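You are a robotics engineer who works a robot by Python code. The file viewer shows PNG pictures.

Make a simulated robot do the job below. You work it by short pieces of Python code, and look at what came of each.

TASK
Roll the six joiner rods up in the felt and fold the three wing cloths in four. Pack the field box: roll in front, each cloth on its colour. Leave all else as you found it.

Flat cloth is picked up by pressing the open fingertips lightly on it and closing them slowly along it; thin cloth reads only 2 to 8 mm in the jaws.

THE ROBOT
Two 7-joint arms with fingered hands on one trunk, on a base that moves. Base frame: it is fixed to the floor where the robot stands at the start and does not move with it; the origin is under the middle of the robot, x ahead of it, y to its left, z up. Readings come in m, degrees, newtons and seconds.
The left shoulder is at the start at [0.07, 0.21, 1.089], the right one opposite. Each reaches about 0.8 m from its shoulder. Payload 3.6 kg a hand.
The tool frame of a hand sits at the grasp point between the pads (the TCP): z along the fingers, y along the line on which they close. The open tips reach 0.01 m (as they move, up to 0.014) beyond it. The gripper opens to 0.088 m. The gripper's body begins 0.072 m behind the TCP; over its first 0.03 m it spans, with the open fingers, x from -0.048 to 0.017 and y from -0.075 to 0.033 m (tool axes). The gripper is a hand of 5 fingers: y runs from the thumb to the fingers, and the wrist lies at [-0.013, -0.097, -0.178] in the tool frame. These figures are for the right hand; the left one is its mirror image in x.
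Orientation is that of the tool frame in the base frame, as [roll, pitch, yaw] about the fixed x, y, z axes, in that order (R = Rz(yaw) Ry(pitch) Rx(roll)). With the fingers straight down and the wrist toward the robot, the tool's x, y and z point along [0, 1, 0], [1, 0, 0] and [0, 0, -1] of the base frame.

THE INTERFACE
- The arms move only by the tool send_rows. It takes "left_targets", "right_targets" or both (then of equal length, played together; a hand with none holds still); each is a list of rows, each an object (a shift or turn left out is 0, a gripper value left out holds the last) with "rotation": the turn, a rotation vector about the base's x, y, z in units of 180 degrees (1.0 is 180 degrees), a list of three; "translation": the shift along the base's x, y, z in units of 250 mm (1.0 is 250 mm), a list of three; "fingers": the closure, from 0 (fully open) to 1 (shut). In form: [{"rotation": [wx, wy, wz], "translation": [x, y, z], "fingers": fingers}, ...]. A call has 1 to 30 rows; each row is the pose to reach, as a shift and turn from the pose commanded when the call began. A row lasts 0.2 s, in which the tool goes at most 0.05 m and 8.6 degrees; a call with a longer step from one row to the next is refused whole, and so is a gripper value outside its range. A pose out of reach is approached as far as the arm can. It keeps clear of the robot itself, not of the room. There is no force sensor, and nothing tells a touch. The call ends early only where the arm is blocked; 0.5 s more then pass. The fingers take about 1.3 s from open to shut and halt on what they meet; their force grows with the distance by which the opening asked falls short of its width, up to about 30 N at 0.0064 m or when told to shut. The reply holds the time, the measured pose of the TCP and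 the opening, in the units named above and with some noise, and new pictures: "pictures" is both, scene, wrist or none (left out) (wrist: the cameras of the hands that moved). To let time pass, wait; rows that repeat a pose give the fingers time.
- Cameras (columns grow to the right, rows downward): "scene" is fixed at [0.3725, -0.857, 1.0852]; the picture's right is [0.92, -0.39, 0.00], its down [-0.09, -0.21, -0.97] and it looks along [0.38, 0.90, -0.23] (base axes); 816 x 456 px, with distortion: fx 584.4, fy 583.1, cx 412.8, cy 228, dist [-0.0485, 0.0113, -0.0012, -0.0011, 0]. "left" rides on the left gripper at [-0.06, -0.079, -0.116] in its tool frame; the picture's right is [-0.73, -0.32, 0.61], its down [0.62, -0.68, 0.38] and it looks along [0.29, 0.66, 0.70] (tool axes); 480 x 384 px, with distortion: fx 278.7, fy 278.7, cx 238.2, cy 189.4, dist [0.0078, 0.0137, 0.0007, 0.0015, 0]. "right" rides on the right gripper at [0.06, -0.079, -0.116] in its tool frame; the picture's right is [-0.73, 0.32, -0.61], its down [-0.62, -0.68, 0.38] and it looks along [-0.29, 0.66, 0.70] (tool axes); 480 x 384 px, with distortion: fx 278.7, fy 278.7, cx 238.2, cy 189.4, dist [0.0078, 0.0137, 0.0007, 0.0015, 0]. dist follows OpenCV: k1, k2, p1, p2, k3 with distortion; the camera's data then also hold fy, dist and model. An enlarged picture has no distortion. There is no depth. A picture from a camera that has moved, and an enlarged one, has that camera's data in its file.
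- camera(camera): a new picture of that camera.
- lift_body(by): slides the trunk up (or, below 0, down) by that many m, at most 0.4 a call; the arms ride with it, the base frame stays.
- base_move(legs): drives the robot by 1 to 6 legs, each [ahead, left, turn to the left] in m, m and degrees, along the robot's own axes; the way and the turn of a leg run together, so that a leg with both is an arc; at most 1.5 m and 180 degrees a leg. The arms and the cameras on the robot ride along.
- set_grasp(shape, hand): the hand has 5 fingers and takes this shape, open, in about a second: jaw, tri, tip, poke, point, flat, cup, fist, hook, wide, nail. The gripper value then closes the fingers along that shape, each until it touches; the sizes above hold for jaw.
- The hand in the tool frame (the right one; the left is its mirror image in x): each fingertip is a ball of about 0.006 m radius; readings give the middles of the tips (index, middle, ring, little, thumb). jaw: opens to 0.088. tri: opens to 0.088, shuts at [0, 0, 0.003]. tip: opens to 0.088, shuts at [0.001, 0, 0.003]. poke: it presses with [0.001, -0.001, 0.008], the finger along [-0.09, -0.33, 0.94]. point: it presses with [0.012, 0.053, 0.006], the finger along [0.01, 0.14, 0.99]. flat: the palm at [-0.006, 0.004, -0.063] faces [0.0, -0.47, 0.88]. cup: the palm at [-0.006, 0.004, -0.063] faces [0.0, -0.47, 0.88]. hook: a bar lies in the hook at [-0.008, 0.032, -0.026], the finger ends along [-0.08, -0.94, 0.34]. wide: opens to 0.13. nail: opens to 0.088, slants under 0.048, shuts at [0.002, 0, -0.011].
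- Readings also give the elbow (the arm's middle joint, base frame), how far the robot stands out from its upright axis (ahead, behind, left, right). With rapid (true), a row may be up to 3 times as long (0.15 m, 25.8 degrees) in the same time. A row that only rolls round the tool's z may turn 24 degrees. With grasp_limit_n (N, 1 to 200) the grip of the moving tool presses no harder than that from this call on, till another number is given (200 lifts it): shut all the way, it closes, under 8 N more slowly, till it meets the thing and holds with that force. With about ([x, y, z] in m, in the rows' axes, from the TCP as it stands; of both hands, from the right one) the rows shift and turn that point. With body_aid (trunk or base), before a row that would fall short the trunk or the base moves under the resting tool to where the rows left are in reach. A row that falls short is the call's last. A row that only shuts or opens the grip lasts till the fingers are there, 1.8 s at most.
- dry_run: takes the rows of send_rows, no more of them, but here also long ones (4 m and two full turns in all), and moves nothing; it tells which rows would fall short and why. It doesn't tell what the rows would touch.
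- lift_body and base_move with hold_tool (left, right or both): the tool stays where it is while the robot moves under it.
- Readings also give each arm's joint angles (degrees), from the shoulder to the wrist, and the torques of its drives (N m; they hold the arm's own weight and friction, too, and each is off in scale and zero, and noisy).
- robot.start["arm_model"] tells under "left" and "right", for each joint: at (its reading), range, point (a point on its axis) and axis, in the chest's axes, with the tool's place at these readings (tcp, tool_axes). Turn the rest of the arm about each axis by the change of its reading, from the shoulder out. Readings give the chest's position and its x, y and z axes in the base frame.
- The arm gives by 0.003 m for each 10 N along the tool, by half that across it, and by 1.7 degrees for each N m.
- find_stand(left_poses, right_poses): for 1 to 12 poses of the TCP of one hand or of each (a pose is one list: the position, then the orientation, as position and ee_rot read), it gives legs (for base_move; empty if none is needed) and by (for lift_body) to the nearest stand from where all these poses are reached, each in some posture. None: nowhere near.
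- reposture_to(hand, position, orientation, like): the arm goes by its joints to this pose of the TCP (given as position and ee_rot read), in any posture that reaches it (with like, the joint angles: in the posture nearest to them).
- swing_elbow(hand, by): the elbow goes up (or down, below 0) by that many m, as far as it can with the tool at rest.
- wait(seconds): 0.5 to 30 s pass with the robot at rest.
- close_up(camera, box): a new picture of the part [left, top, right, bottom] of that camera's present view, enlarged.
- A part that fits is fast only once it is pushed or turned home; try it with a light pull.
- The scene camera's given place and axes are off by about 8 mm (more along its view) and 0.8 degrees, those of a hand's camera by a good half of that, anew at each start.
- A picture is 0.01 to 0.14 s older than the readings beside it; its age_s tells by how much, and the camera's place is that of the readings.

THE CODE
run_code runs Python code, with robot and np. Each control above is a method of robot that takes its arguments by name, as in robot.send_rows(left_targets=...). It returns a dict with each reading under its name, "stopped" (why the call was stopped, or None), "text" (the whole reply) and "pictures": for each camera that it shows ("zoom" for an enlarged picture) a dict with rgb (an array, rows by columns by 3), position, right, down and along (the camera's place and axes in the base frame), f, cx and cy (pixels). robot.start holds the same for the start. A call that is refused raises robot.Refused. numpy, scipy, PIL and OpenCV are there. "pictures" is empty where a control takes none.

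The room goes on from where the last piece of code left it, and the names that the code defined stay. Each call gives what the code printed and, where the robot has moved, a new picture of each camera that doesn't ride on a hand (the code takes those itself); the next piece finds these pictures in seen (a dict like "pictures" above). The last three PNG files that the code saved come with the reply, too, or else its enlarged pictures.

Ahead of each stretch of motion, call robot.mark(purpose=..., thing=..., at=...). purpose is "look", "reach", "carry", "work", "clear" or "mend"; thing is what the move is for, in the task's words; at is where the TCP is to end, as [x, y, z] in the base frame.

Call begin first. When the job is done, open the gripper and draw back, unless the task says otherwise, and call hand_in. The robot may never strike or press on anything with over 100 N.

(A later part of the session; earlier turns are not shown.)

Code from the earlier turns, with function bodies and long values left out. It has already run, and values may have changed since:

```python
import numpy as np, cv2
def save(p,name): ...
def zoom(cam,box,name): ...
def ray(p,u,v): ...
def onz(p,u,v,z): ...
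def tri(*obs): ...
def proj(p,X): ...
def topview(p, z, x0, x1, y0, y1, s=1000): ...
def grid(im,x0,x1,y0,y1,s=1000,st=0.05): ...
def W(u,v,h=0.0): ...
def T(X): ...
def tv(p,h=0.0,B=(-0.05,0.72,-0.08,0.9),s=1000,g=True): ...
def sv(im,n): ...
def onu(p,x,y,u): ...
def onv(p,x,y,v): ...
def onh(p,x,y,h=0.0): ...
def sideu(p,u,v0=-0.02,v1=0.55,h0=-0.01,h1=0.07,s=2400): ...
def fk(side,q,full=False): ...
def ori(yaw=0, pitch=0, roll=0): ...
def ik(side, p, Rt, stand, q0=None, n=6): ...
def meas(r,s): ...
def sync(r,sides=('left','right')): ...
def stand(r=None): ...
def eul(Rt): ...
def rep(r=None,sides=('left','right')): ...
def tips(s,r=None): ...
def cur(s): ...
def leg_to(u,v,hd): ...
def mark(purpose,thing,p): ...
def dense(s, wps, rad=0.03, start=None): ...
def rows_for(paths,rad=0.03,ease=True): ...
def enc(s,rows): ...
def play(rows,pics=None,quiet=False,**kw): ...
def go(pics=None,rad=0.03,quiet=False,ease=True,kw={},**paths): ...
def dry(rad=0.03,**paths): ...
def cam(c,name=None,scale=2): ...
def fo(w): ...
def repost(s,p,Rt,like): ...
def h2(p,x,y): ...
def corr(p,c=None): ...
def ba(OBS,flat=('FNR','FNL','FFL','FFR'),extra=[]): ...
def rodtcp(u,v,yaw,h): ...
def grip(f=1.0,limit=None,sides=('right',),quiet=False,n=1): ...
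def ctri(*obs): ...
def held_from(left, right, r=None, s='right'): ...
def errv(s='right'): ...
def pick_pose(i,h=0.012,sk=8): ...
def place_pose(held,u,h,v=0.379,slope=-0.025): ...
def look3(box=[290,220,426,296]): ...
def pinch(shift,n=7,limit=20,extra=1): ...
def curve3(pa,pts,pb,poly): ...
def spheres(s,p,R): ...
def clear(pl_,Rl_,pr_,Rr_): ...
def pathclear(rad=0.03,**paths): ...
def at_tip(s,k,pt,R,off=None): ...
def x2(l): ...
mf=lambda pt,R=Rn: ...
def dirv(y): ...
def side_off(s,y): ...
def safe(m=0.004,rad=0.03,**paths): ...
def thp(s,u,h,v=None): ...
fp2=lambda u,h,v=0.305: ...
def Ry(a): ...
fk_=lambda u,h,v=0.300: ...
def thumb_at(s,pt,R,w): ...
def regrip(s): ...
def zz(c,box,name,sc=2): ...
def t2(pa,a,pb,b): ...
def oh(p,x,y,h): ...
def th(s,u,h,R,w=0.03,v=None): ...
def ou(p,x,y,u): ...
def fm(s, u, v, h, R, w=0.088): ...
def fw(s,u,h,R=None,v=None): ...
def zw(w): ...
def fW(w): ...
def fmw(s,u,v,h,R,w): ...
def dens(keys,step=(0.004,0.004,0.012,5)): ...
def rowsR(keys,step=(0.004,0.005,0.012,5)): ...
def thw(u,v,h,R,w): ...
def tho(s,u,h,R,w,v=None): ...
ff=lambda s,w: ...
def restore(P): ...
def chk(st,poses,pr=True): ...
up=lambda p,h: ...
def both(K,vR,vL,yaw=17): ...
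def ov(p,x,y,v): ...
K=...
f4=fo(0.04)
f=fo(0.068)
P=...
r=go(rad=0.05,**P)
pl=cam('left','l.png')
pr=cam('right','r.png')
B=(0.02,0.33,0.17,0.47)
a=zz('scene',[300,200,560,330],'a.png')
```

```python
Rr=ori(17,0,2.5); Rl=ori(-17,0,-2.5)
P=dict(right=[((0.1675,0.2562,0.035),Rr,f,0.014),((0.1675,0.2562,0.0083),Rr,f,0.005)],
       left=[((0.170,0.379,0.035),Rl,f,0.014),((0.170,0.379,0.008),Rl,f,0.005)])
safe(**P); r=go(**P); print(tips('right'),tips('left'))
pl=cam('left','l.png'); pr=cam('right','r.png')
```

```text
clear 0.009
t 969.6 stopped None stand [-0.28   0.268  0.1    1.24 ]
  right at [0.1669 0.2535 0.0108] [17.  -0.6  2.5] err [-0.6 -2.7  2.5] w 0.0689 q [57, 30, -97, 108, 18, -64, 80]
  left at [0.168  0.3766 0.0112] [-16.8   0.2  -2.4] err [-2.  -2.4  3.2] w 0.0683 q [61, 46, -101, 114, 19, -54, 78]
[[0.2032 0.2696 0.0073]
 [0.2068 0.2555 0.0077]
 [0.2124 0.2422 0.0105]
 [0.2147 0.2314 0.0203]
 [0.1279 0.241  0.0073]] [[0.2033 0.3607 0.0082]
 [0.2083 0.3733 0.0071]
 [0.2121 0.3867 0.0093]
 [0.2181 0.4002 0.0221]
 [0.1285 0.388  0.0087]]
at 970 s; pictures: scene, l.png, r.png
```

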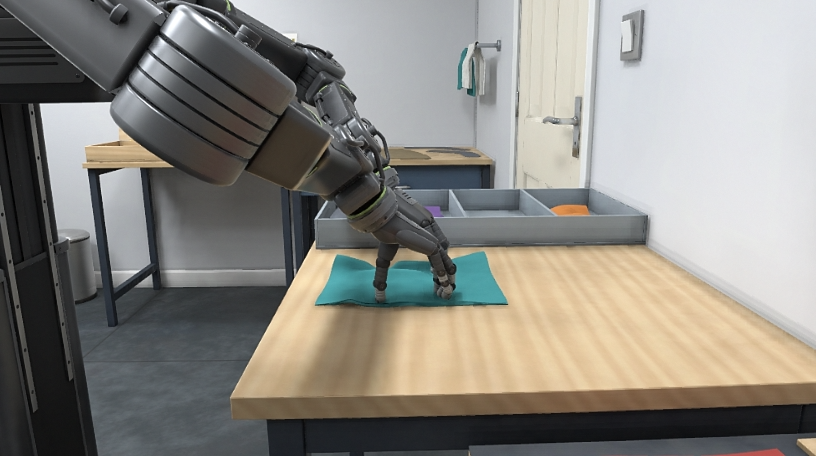

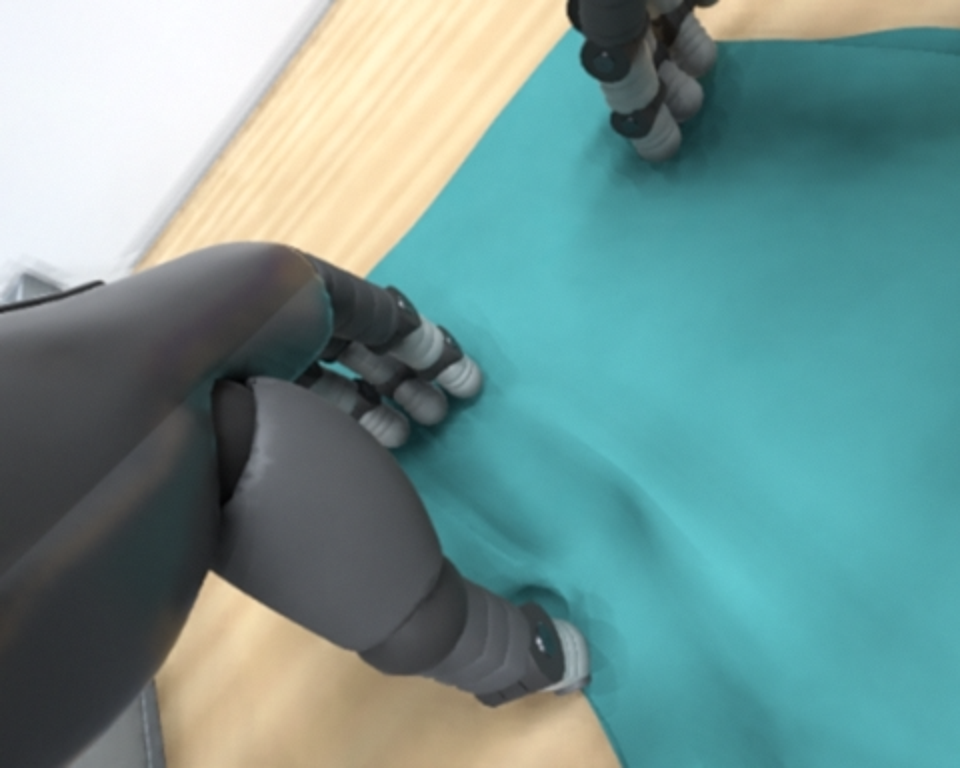

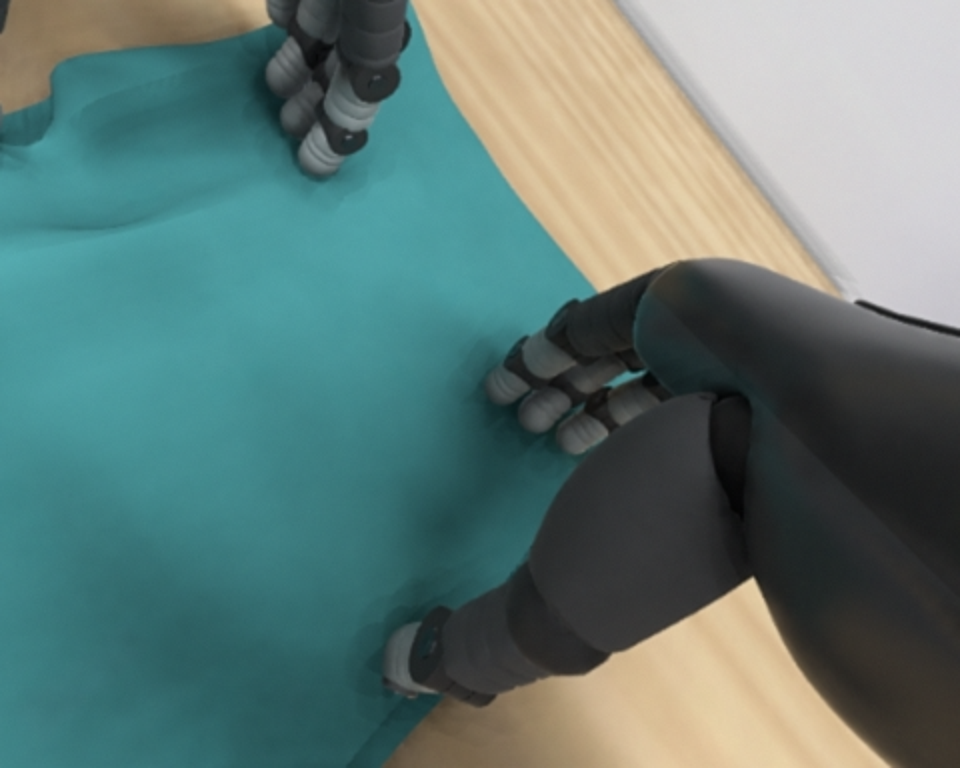

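```python
r=pinch({'right':(0,0,0),'left':(0,0,0)},n=11,limit=16); print(tips('right'),tips('left'))
a=zz('scene',[300,200,560,330],'a.png'); pl=cam('left','l.png'); pr=cam('right','r.png')
```

```text
t 976.0 stopped None stand [-0.28   0.268  0.1    1.24 ]
  right at [0.1673 0.2553 0.0112] [17.1 -0.5  2.7] err [-0.2 -0.9  2.9] w 0.012 q [57, 30, -97, 108, 18, -64, 80]
  left at [0.169  0.3768 0.0104] [-16.9   0.2  -2.4] err [-1.  -2.2  2.4] w 0.0095 q [61, 46, -101, 114, 19, -54, 78]
[[0.1773 0.2633 0.0087]
 [0.1813 0.2496 0.0089]
 [0.182  0.2357 0.0099]
 [0.1865 0.2236 0.0205]
 [0.1644 0.2562 0.0125]] [[0.1772 0.3689 0.0079]
 [0.1815 0.3828 0.0077]
 [0.1835 0.3975 0.0085]
 [0.1871 0.4099 0.0188]
 [0.1653 0.3766 0.0102]]
at 978 s; pictures: scene, a.png, l.png, r.png
```

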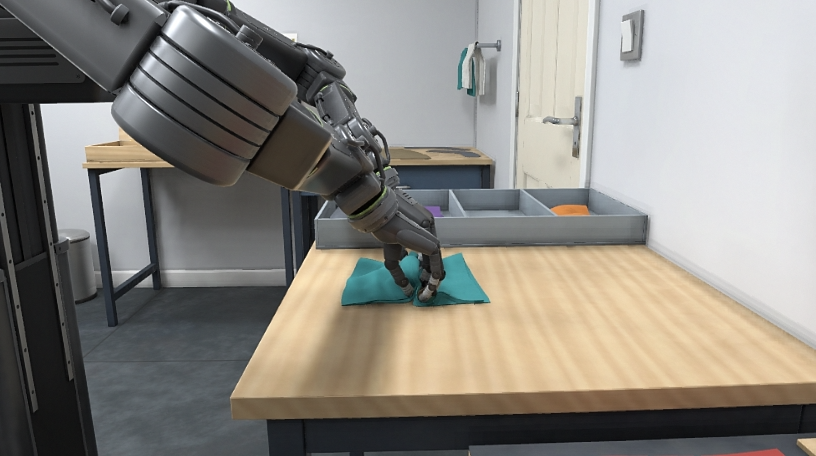

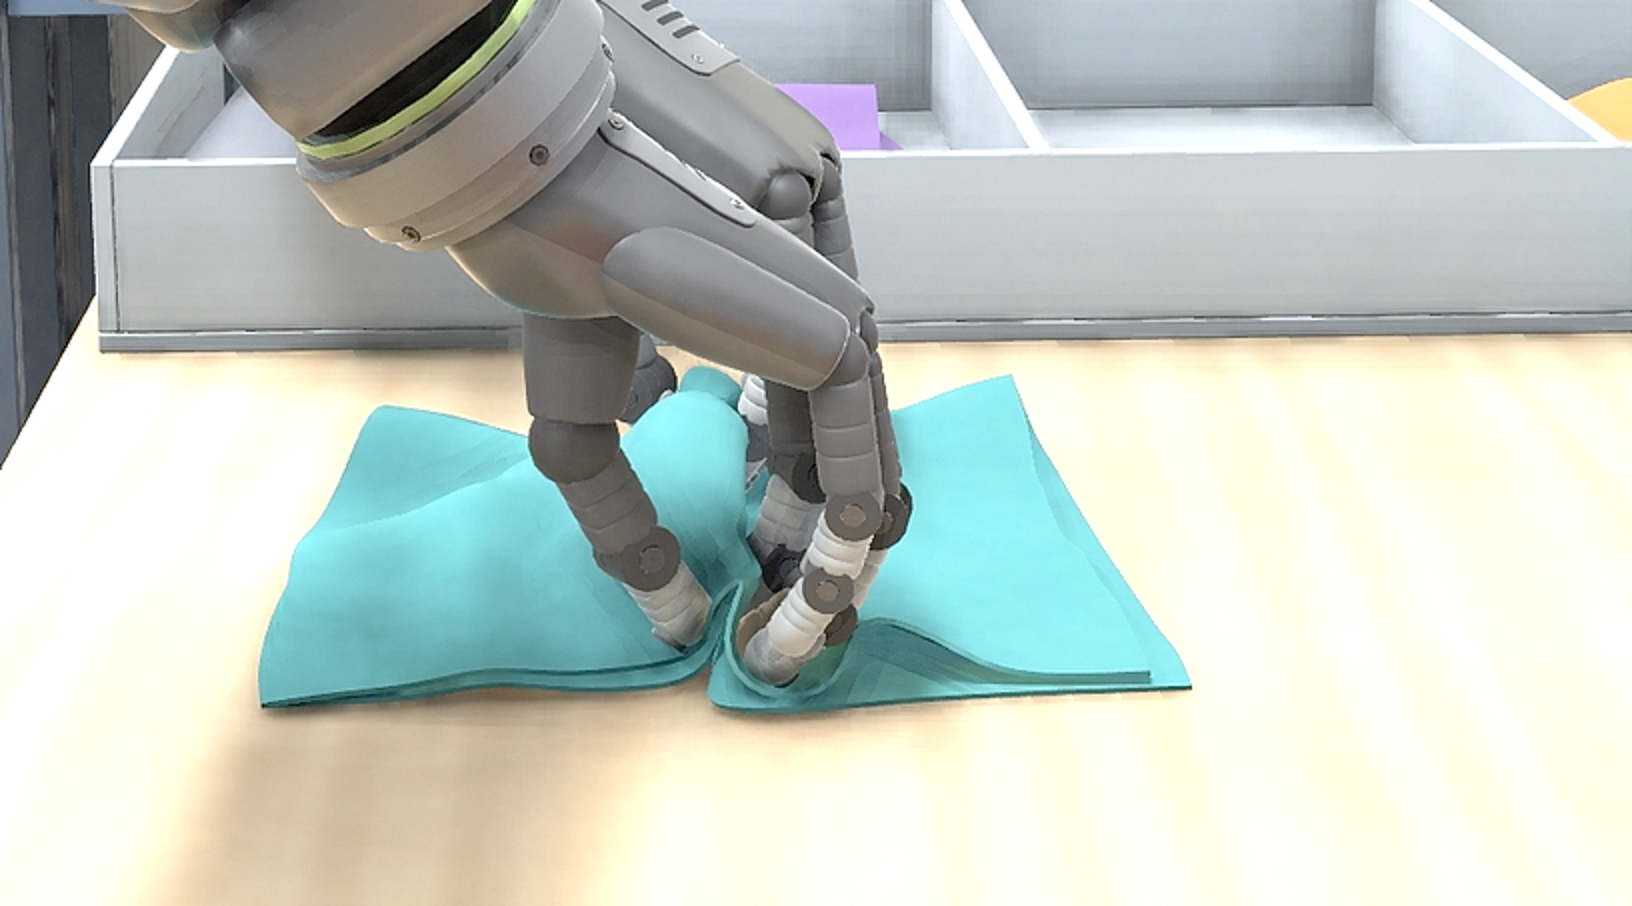

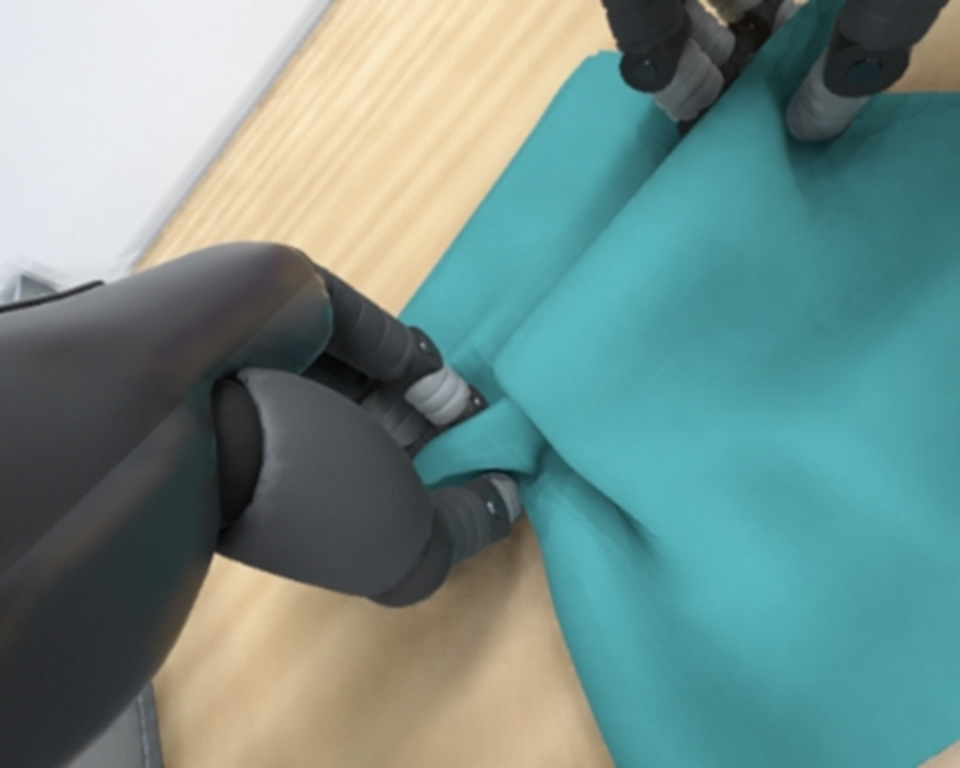

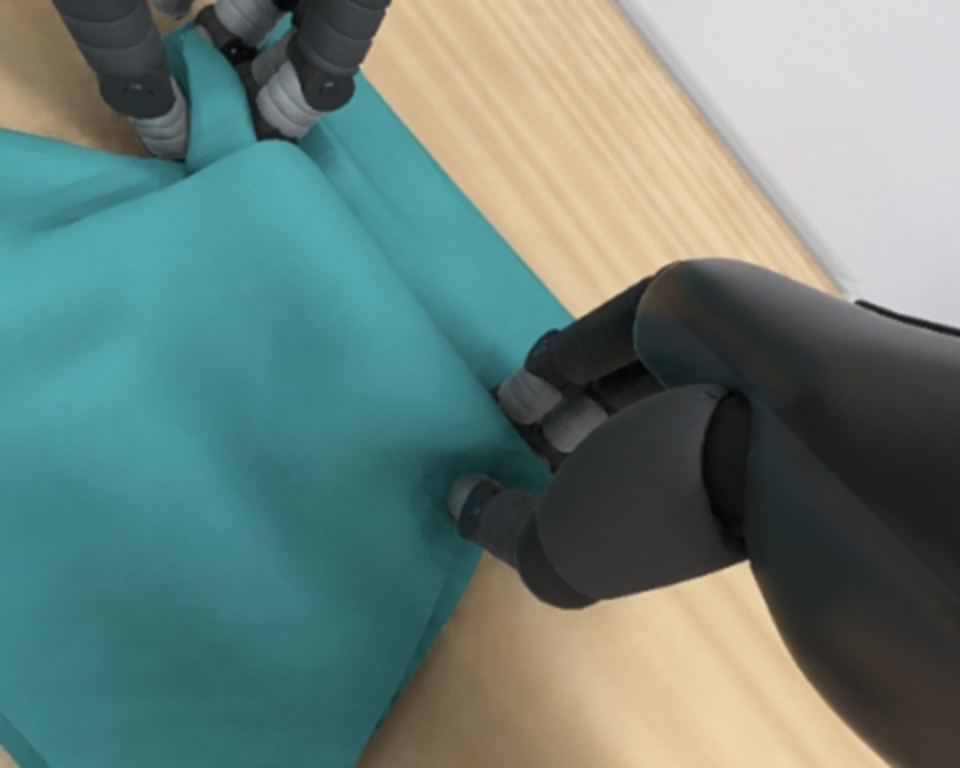

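```python
mark('work','teal wing cloth',(0.22,0.317,0.18))
P=dict(right=[((0.1675,0.2552,0.035),Rr,1,0.007),((0.18,0.252,0.11),ori(16,-6,1),1,0.018),((0.22,0.251,0.18),ori(14,-16,0),1,0.02)],
       left=[((0.170,0.380,0.035),Rl,1,0.007),((0.182,0.384,0.11),ori(-16,-6,-1),1,0.018),((0.221,0.385,0.18),ori(-14,-16,0),1,0.02)])
safe(**P); r=dry(**P); assert 'every row' in r['text']
r=go(**P)
a=zz('scene',[360,100,540,280],'a.png'); pl=cam('left','l.png'); pr=cam('right','r.png')
```

```text
clear 0.009
14 rows: every row is in reach
left fingertips at the last pose, as now bent (base frame): [[0.757, -0.096, 1.001], [0.765, -0.084, 1.002], [0.772, -0.071, 1.003], [0.776, -0.059, 1.013], [0.748, -0.085, 1.001]]
right fingertips at the last pose, as now bent (base frame): [[0.714, -0.207, 1.002], [0.711, -0.221, 1.003], [0.707, -0.235, 1.003], [0.702, -0.247, 1.014], [0.699, -0.208, 1.002]]
t 981.4 stopped None stand [-0.28   0.269  0.1    1.241]
  right at [0.2201 0.2505 0.1816] [ 14.1 -16.1  -0.1] err [ 0.1 -0.5  1.6] w 0.0101 q [70, 33, -88, 122, 19, -78, 79]
  left at [0.2184 0.383  0.1824] [-14.  -15.7   0.1] err [-2.6 -2.   2.4] w 0.0022 q [75, 53, -92, 129, 22, -66, 77]
at 983 s; pictures: scene, a.png, l.png, r.png
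```

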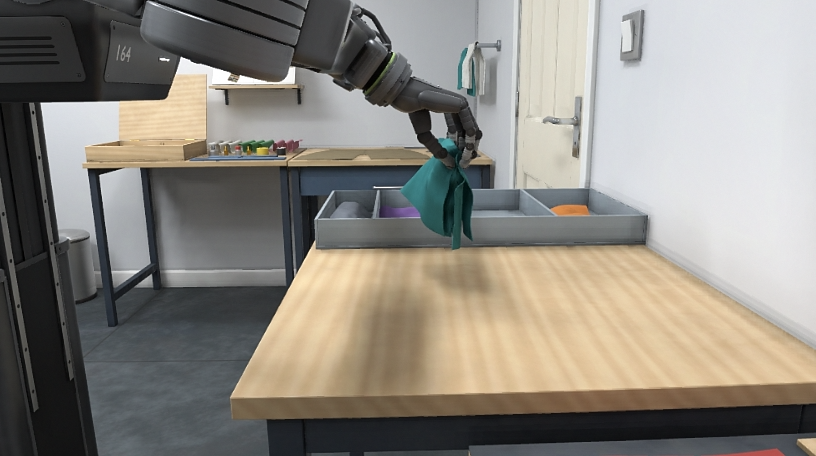

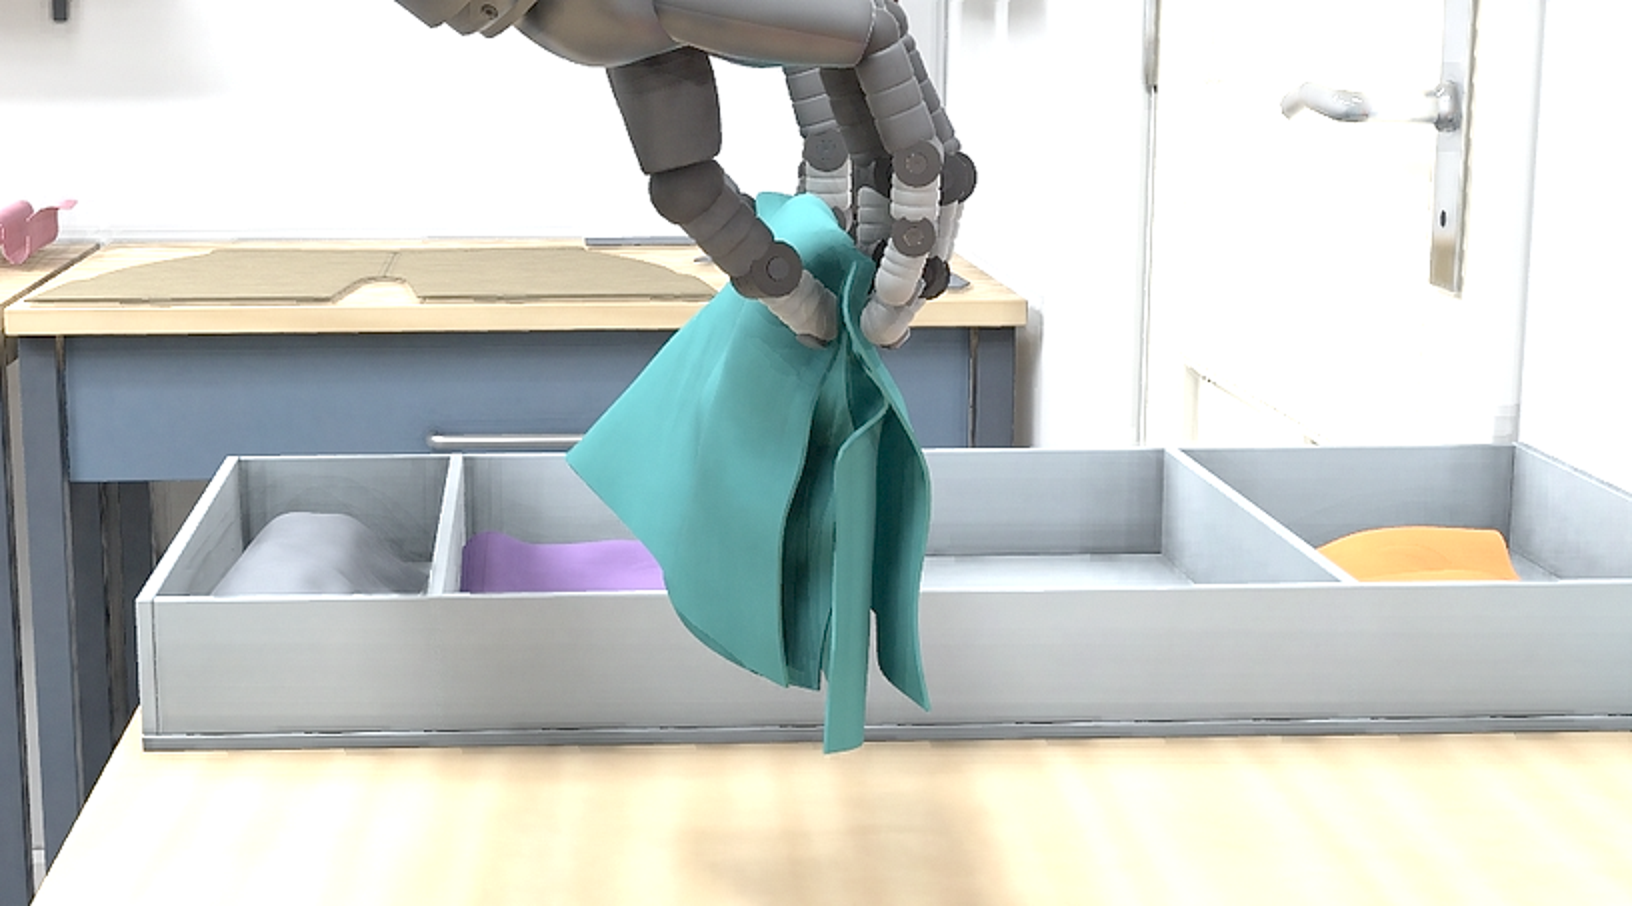

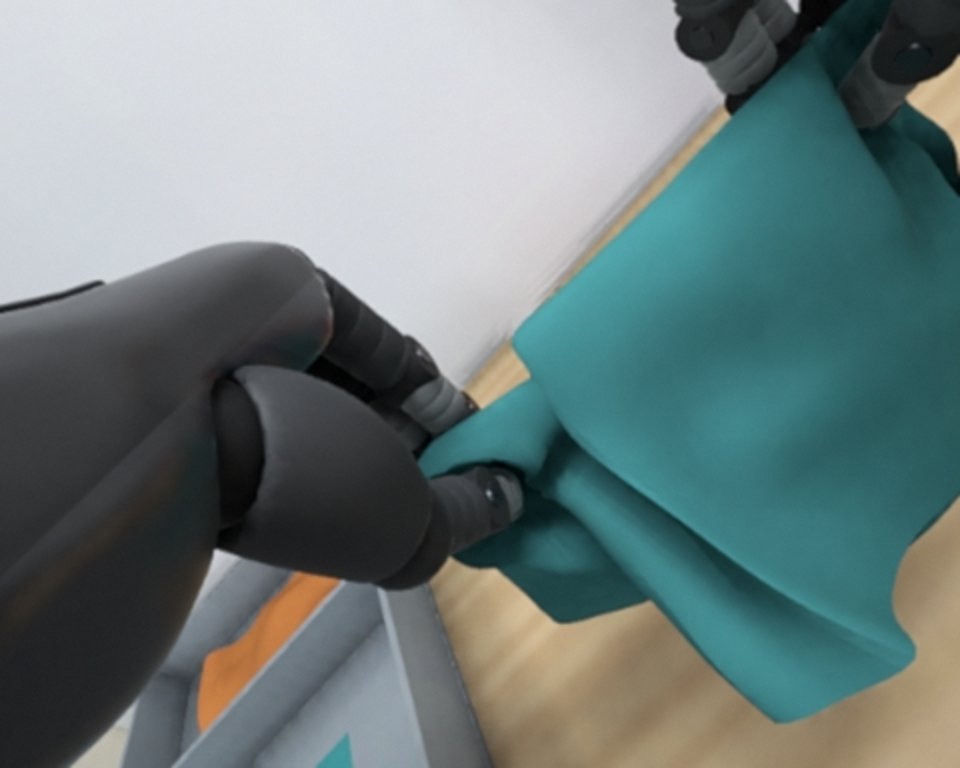

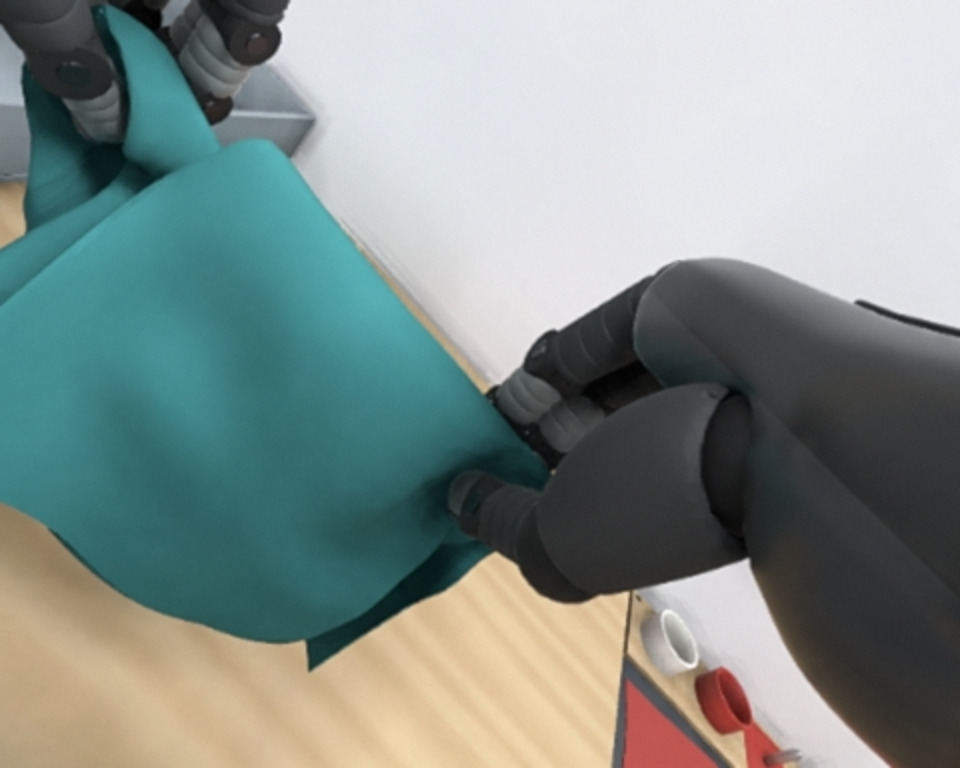

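```python
b=zz('left',[200,150,330,280],'b.png'); c=zz('right',[0,0,170,150],'c.png')
print(tips('left'),tips('right'))
print('flute tip',t2(a,(567,458),pl,(914,655)), 'kink top',t2(pl,(513,342),pr,(268,142)),'left end',t2(pl,(420,462),pr,(105,8)))
print('near fold corner',oh(pl,782,722,0.10),'far fold corner',oh(pl,560,622,0.09))
```

```text
[[0.2282 0.3732 0.1817]
 [0.2307 0.3907 0.1823]
 [0.2264 0.4047 0.1835]
 [0.2283 0.4181 0.1936]
 [0.2163 0.3799 0.1808]] [[0.2304 0.2601 0.1821]
 [0.2339 0.244  0.1829]
 [0.2331 0.2295 0.1825]
 [0.2335 0.2174 0.1931]
 [0.2185 0.2526 0.1822]]
flute tip (array([0.154 , 0.3432, 0.1312]), np.float64(0.001)) kink top (array([0.2239, 0.35  , 0.204 ]), np.float64(0.0004)) left end (array([0.2093, 0.3838, 0.2072]), np.float64(0.0032))
near fold corner [0.1722 0.3756 0.1   ] far fold corner [0.248  0.4175 0.09  ]
at 983 s; pictures: b.png, c.png
```

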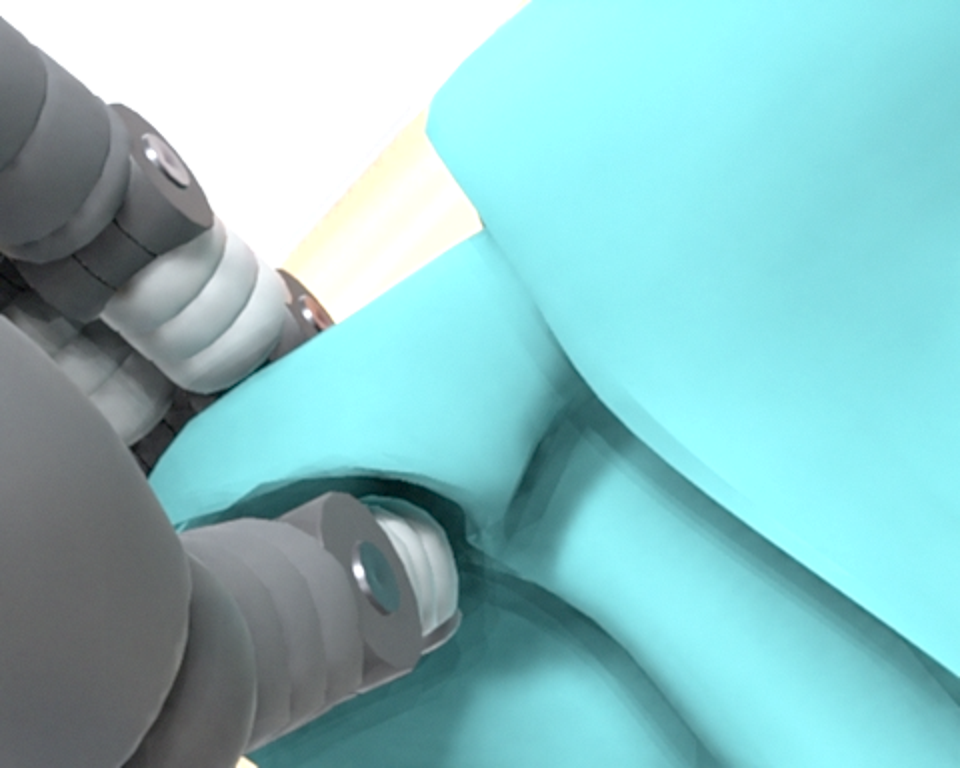

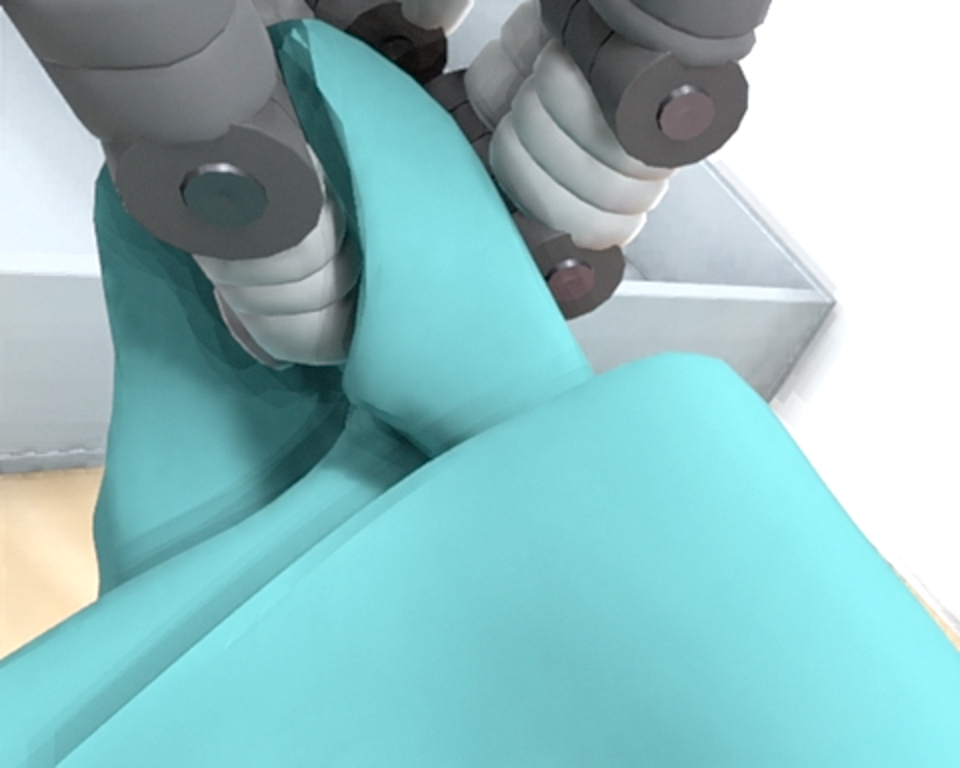

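```python
for px,v in [((785,685),0.24),((820,688),0.235),((827,752),0.23),((928,710),0.23)]: print(ov(a,*px,v))
K=[(0.245,0.15,-6),(0.296,0.115,0),(0.341,0.075,4),(0.374,0.048,7),(0.387,0.033,8)]
for u,h,pt in K:
    chk((-0.278,0.645,0,1.24),[('right',np.array((u,0.612,h)),ori(14,pt,3)),('left',np.array((u,0.746,h)),ori(-14,pt,-3))])
    print([clear((u,0.746,h),ori(-y,pt,-ro),(u,0.612,h),ori(y,pt,ro))[0] for y,ro in [(14,0),(14,3),(15,3),(17,2)]])
```

```text
[0.209  0.24   0.0899]
[0.2174 0.235  0.0903]
[0.2189 0.23   0.075 ]
[0.244  0.23   0.0856]
   right [0.245 0.612 0.15 ] [85, 33, -104, 111, 37, -61, 83] 0.0 0.0 margin 20.0
   left [0.245 0.746 0.15 ] [79, 46, -97, 115, 37, -58, 73] 0.0 0.0 margin 23.0
[np.float64(0.005), np.float64(0.018), np.float64(0.022), np.float64(0.026)]
   right [0.296 0.612 0.115] [79, 28, -98, 92, 46, -56, 67] 0.0 0.0 margin 25.0
   left [0.296 0.746 0.115] [78, 38, -97, 96, 48, -52, 61] 0.0 0.0 margin 29.0
[np.float64(-0.001), np.float64(0.012), np.float64(0.015), np.float64(0.018)]
   right [0.341 0.612 0.075] [72, 20, -91, 71, 52, -52, 51] 0.0 0.0 margin 29.0
   left [0.341 0.746 0.075] [71, 29, -89, 76, 55, -50, 45] 0.0 0.0 margin 31.0
[np.float64(-0.006), np.float64(0.007), np.float64(0.011), np.float64(0.013)]
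   right [0.374 0.612 0.048] [68, 10, -85, 50, 58, -50, 35] 0.0 0.0 margin 31.0
   left [0.374 0.746 0.048] [69, 20, -87, 57, 63, -48, 31] 0.0 0.0 margin 33.0
[np.float64(-0.009), np.float64(0.004), np.float64(0.007), np.float64(0.009)]
   right [0.387 0.612 0.033] [66, 4, -80, 37, 60, -48, 25] 0.0 0.0 margin 27.0
   left [0.387 0.746 0.033] [69, 15, -87, 46, 68, -46, 24] 0.0 0.0 margin 35.0
[np.float64(-0.01), np.float64(0.003), np.float64(0.006), np.float64(0.007)]
at 983 s; pictures: none, as the robot has not moved
```

```python
mark('carry','teal wing cloth',(0.387,0.68,0.033))
r=robot.base_move(legs=[leg_to(-0.278,0.636,0)]); sync(r); rep(r); print(r['stopped'])
a=zz('scene',[370,100,560,250],'a.png'); pl=cam('left','l.png'); pr=cam('right','r.png')
B=(0.2,0.47,0.50,0.86)
sv(np.hstack([tv(corr(pl),0.052,B,2000),tv(corr(pr),0.052,B,2000)]),'t.png');a=zz('scene',[370,100,560,250],'a.png')
```

```text
t 986.1 stopped None stand [-0.283  0.648  0.1    1.24 ]
  left at [0.2211 0.7635 0.1817] [-14.2 -15.7  -0.1] err [0. 0. 0.] w 0.0029 q [75, 53, -92, 129, 22, -65, 77]
  right at [0.2229 0.6316 0.1808] [ 14.1 -16.1  -0.1] err [0. 0. 0.] w 0.0098 q [70, 33, -88, 122, 19, -78, 79]
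None
at 986 s; pictures: scene, r.png, t.png, a.png
```

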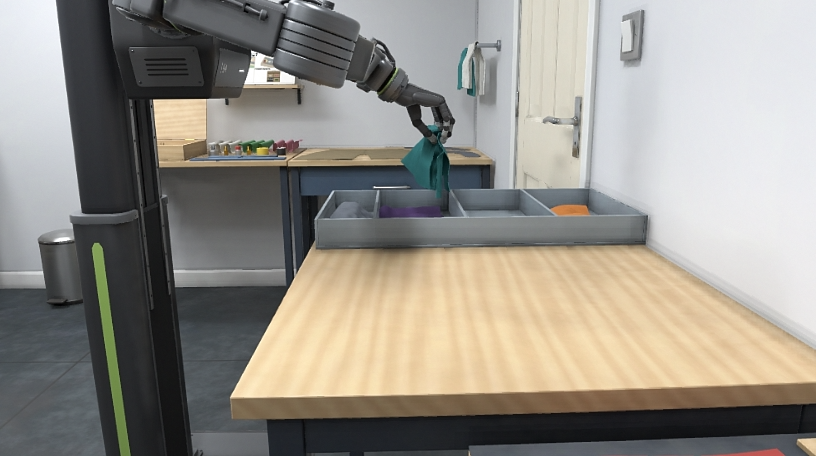

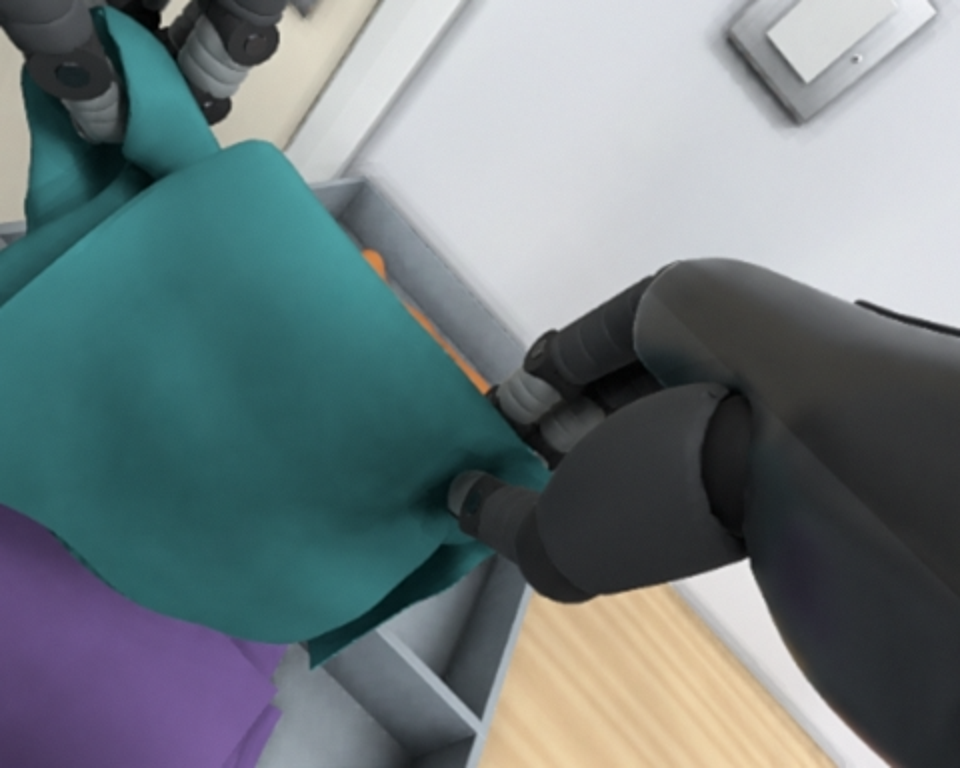

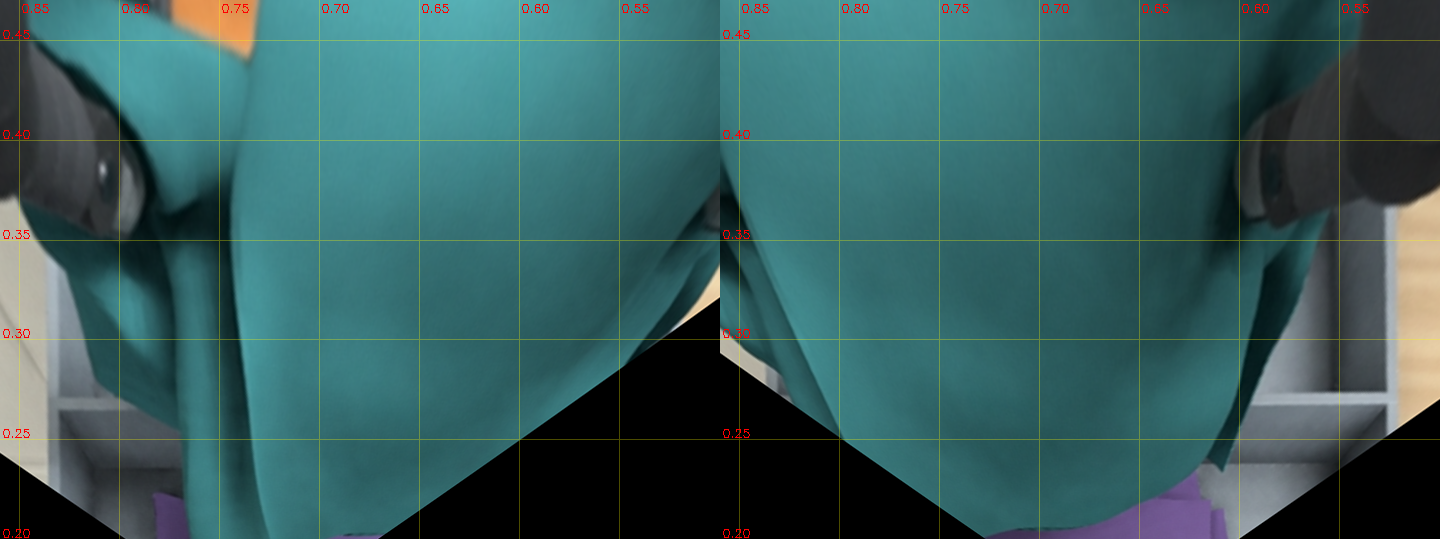

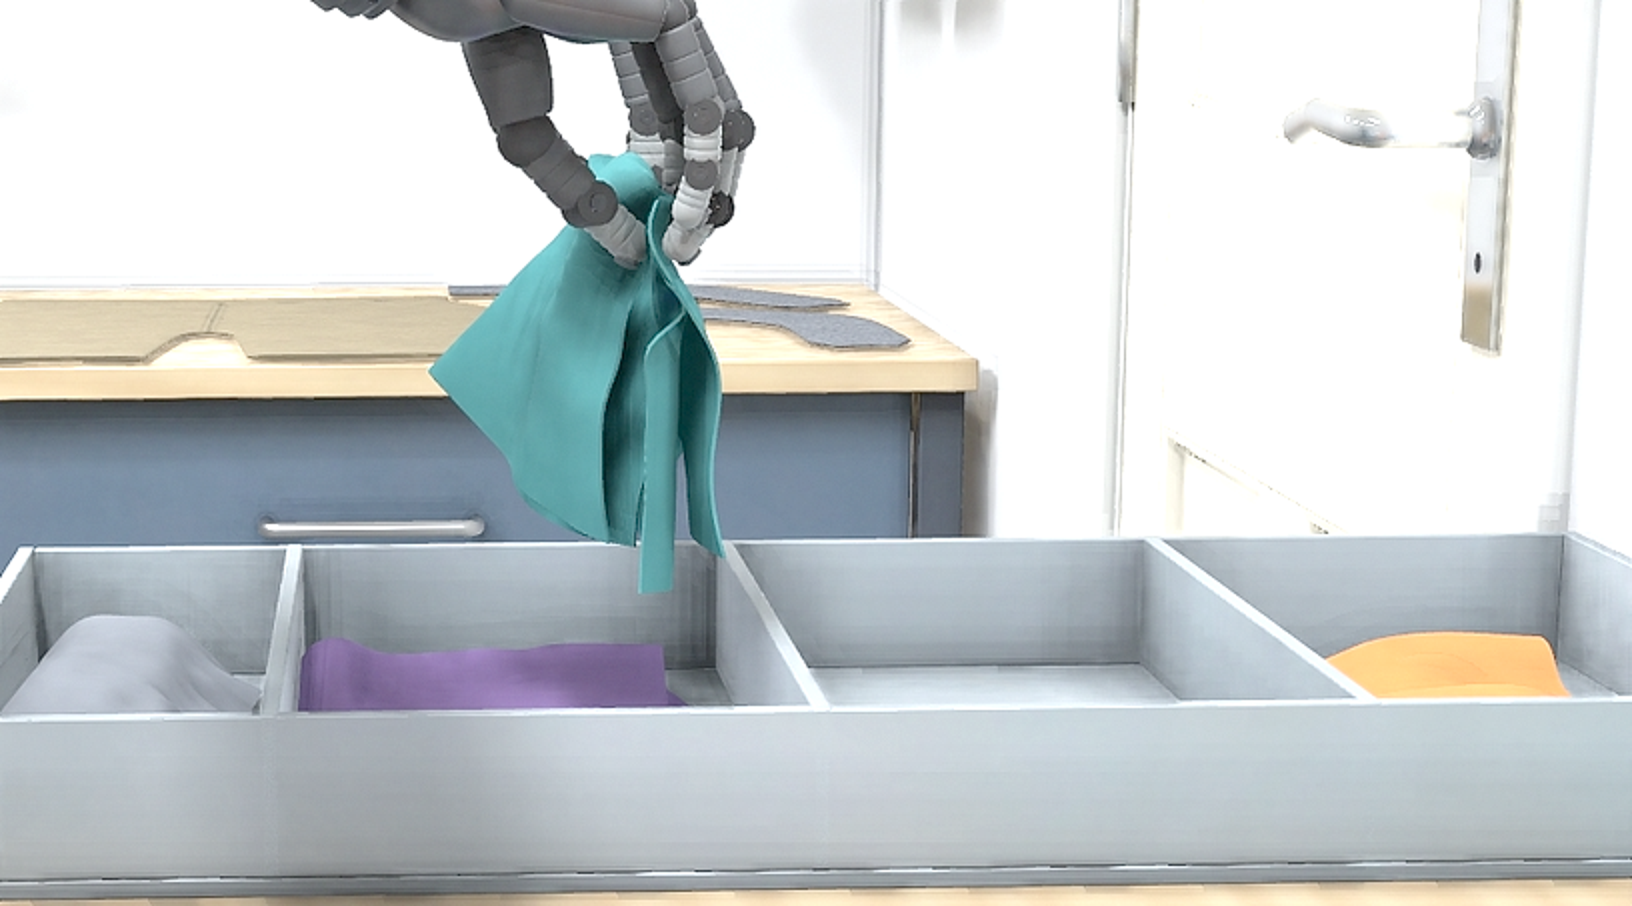

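```python
K=[(0.238,0.138,-8,14,1.5,0.014),(0.296,0.112,-2,15,3,0.014),(0.341,0.078,3,16,3.5,0.012)]
P=dict(right=[((u,0.615,h),ori(y,pt,ro),1,s_) for u,h,pt,y,ro,s_ in K],left=[((u,0.749,h),ori(-y,pt,-ro),1,s_) for u,h,pt,y,ro,s_ in K])
safe(**P); r=dry(**P); assert 'every row' in r['text']
r=go(**P)
a=zz('scene',[400,130,580,250],'a.png'); pl=cam('left','l.png'); pr=cam('right','r.png')
```

```text
clear 0.013
14 rows: every row is in reach
left fingertips at the last pose, as now bent (base frame): [[1.006, 0.2, 0.894], [1.01, 0.211, 0.895], [1.015, 0.225, 0.897], [1.025, 0.235, 0.906], [0.996, 0.208, 0.898]]
right fingertips at the last pose, as now bent (base frame): [[0.961, 0.089, 0.896], [0.959, 0.074, 0.895], [0.953, 0.061, 0.896], [0.953, 0.047, 0.907], [0.948, 0.086, 0.9]]
t 989.8 stopped None stand [-0.283  0.648  0.1    1.241]
  right at [0.341  0.6159 0.0794] [15.9  2.9  3.4] err [-0.   0.9  1.4] w 0.0067 q [70, 22, -88, 75, 50, -53, 49]
  left at [0.3409 0.7477 0.0764] [-16.2   3.   -3.3] err [-0.1 -1.3 -1.6] w 0.0028 q [74, 31, -95, 79, 57, -46, 47]
at 990 s; pictures: scene, a.png, l.png, r.png
```

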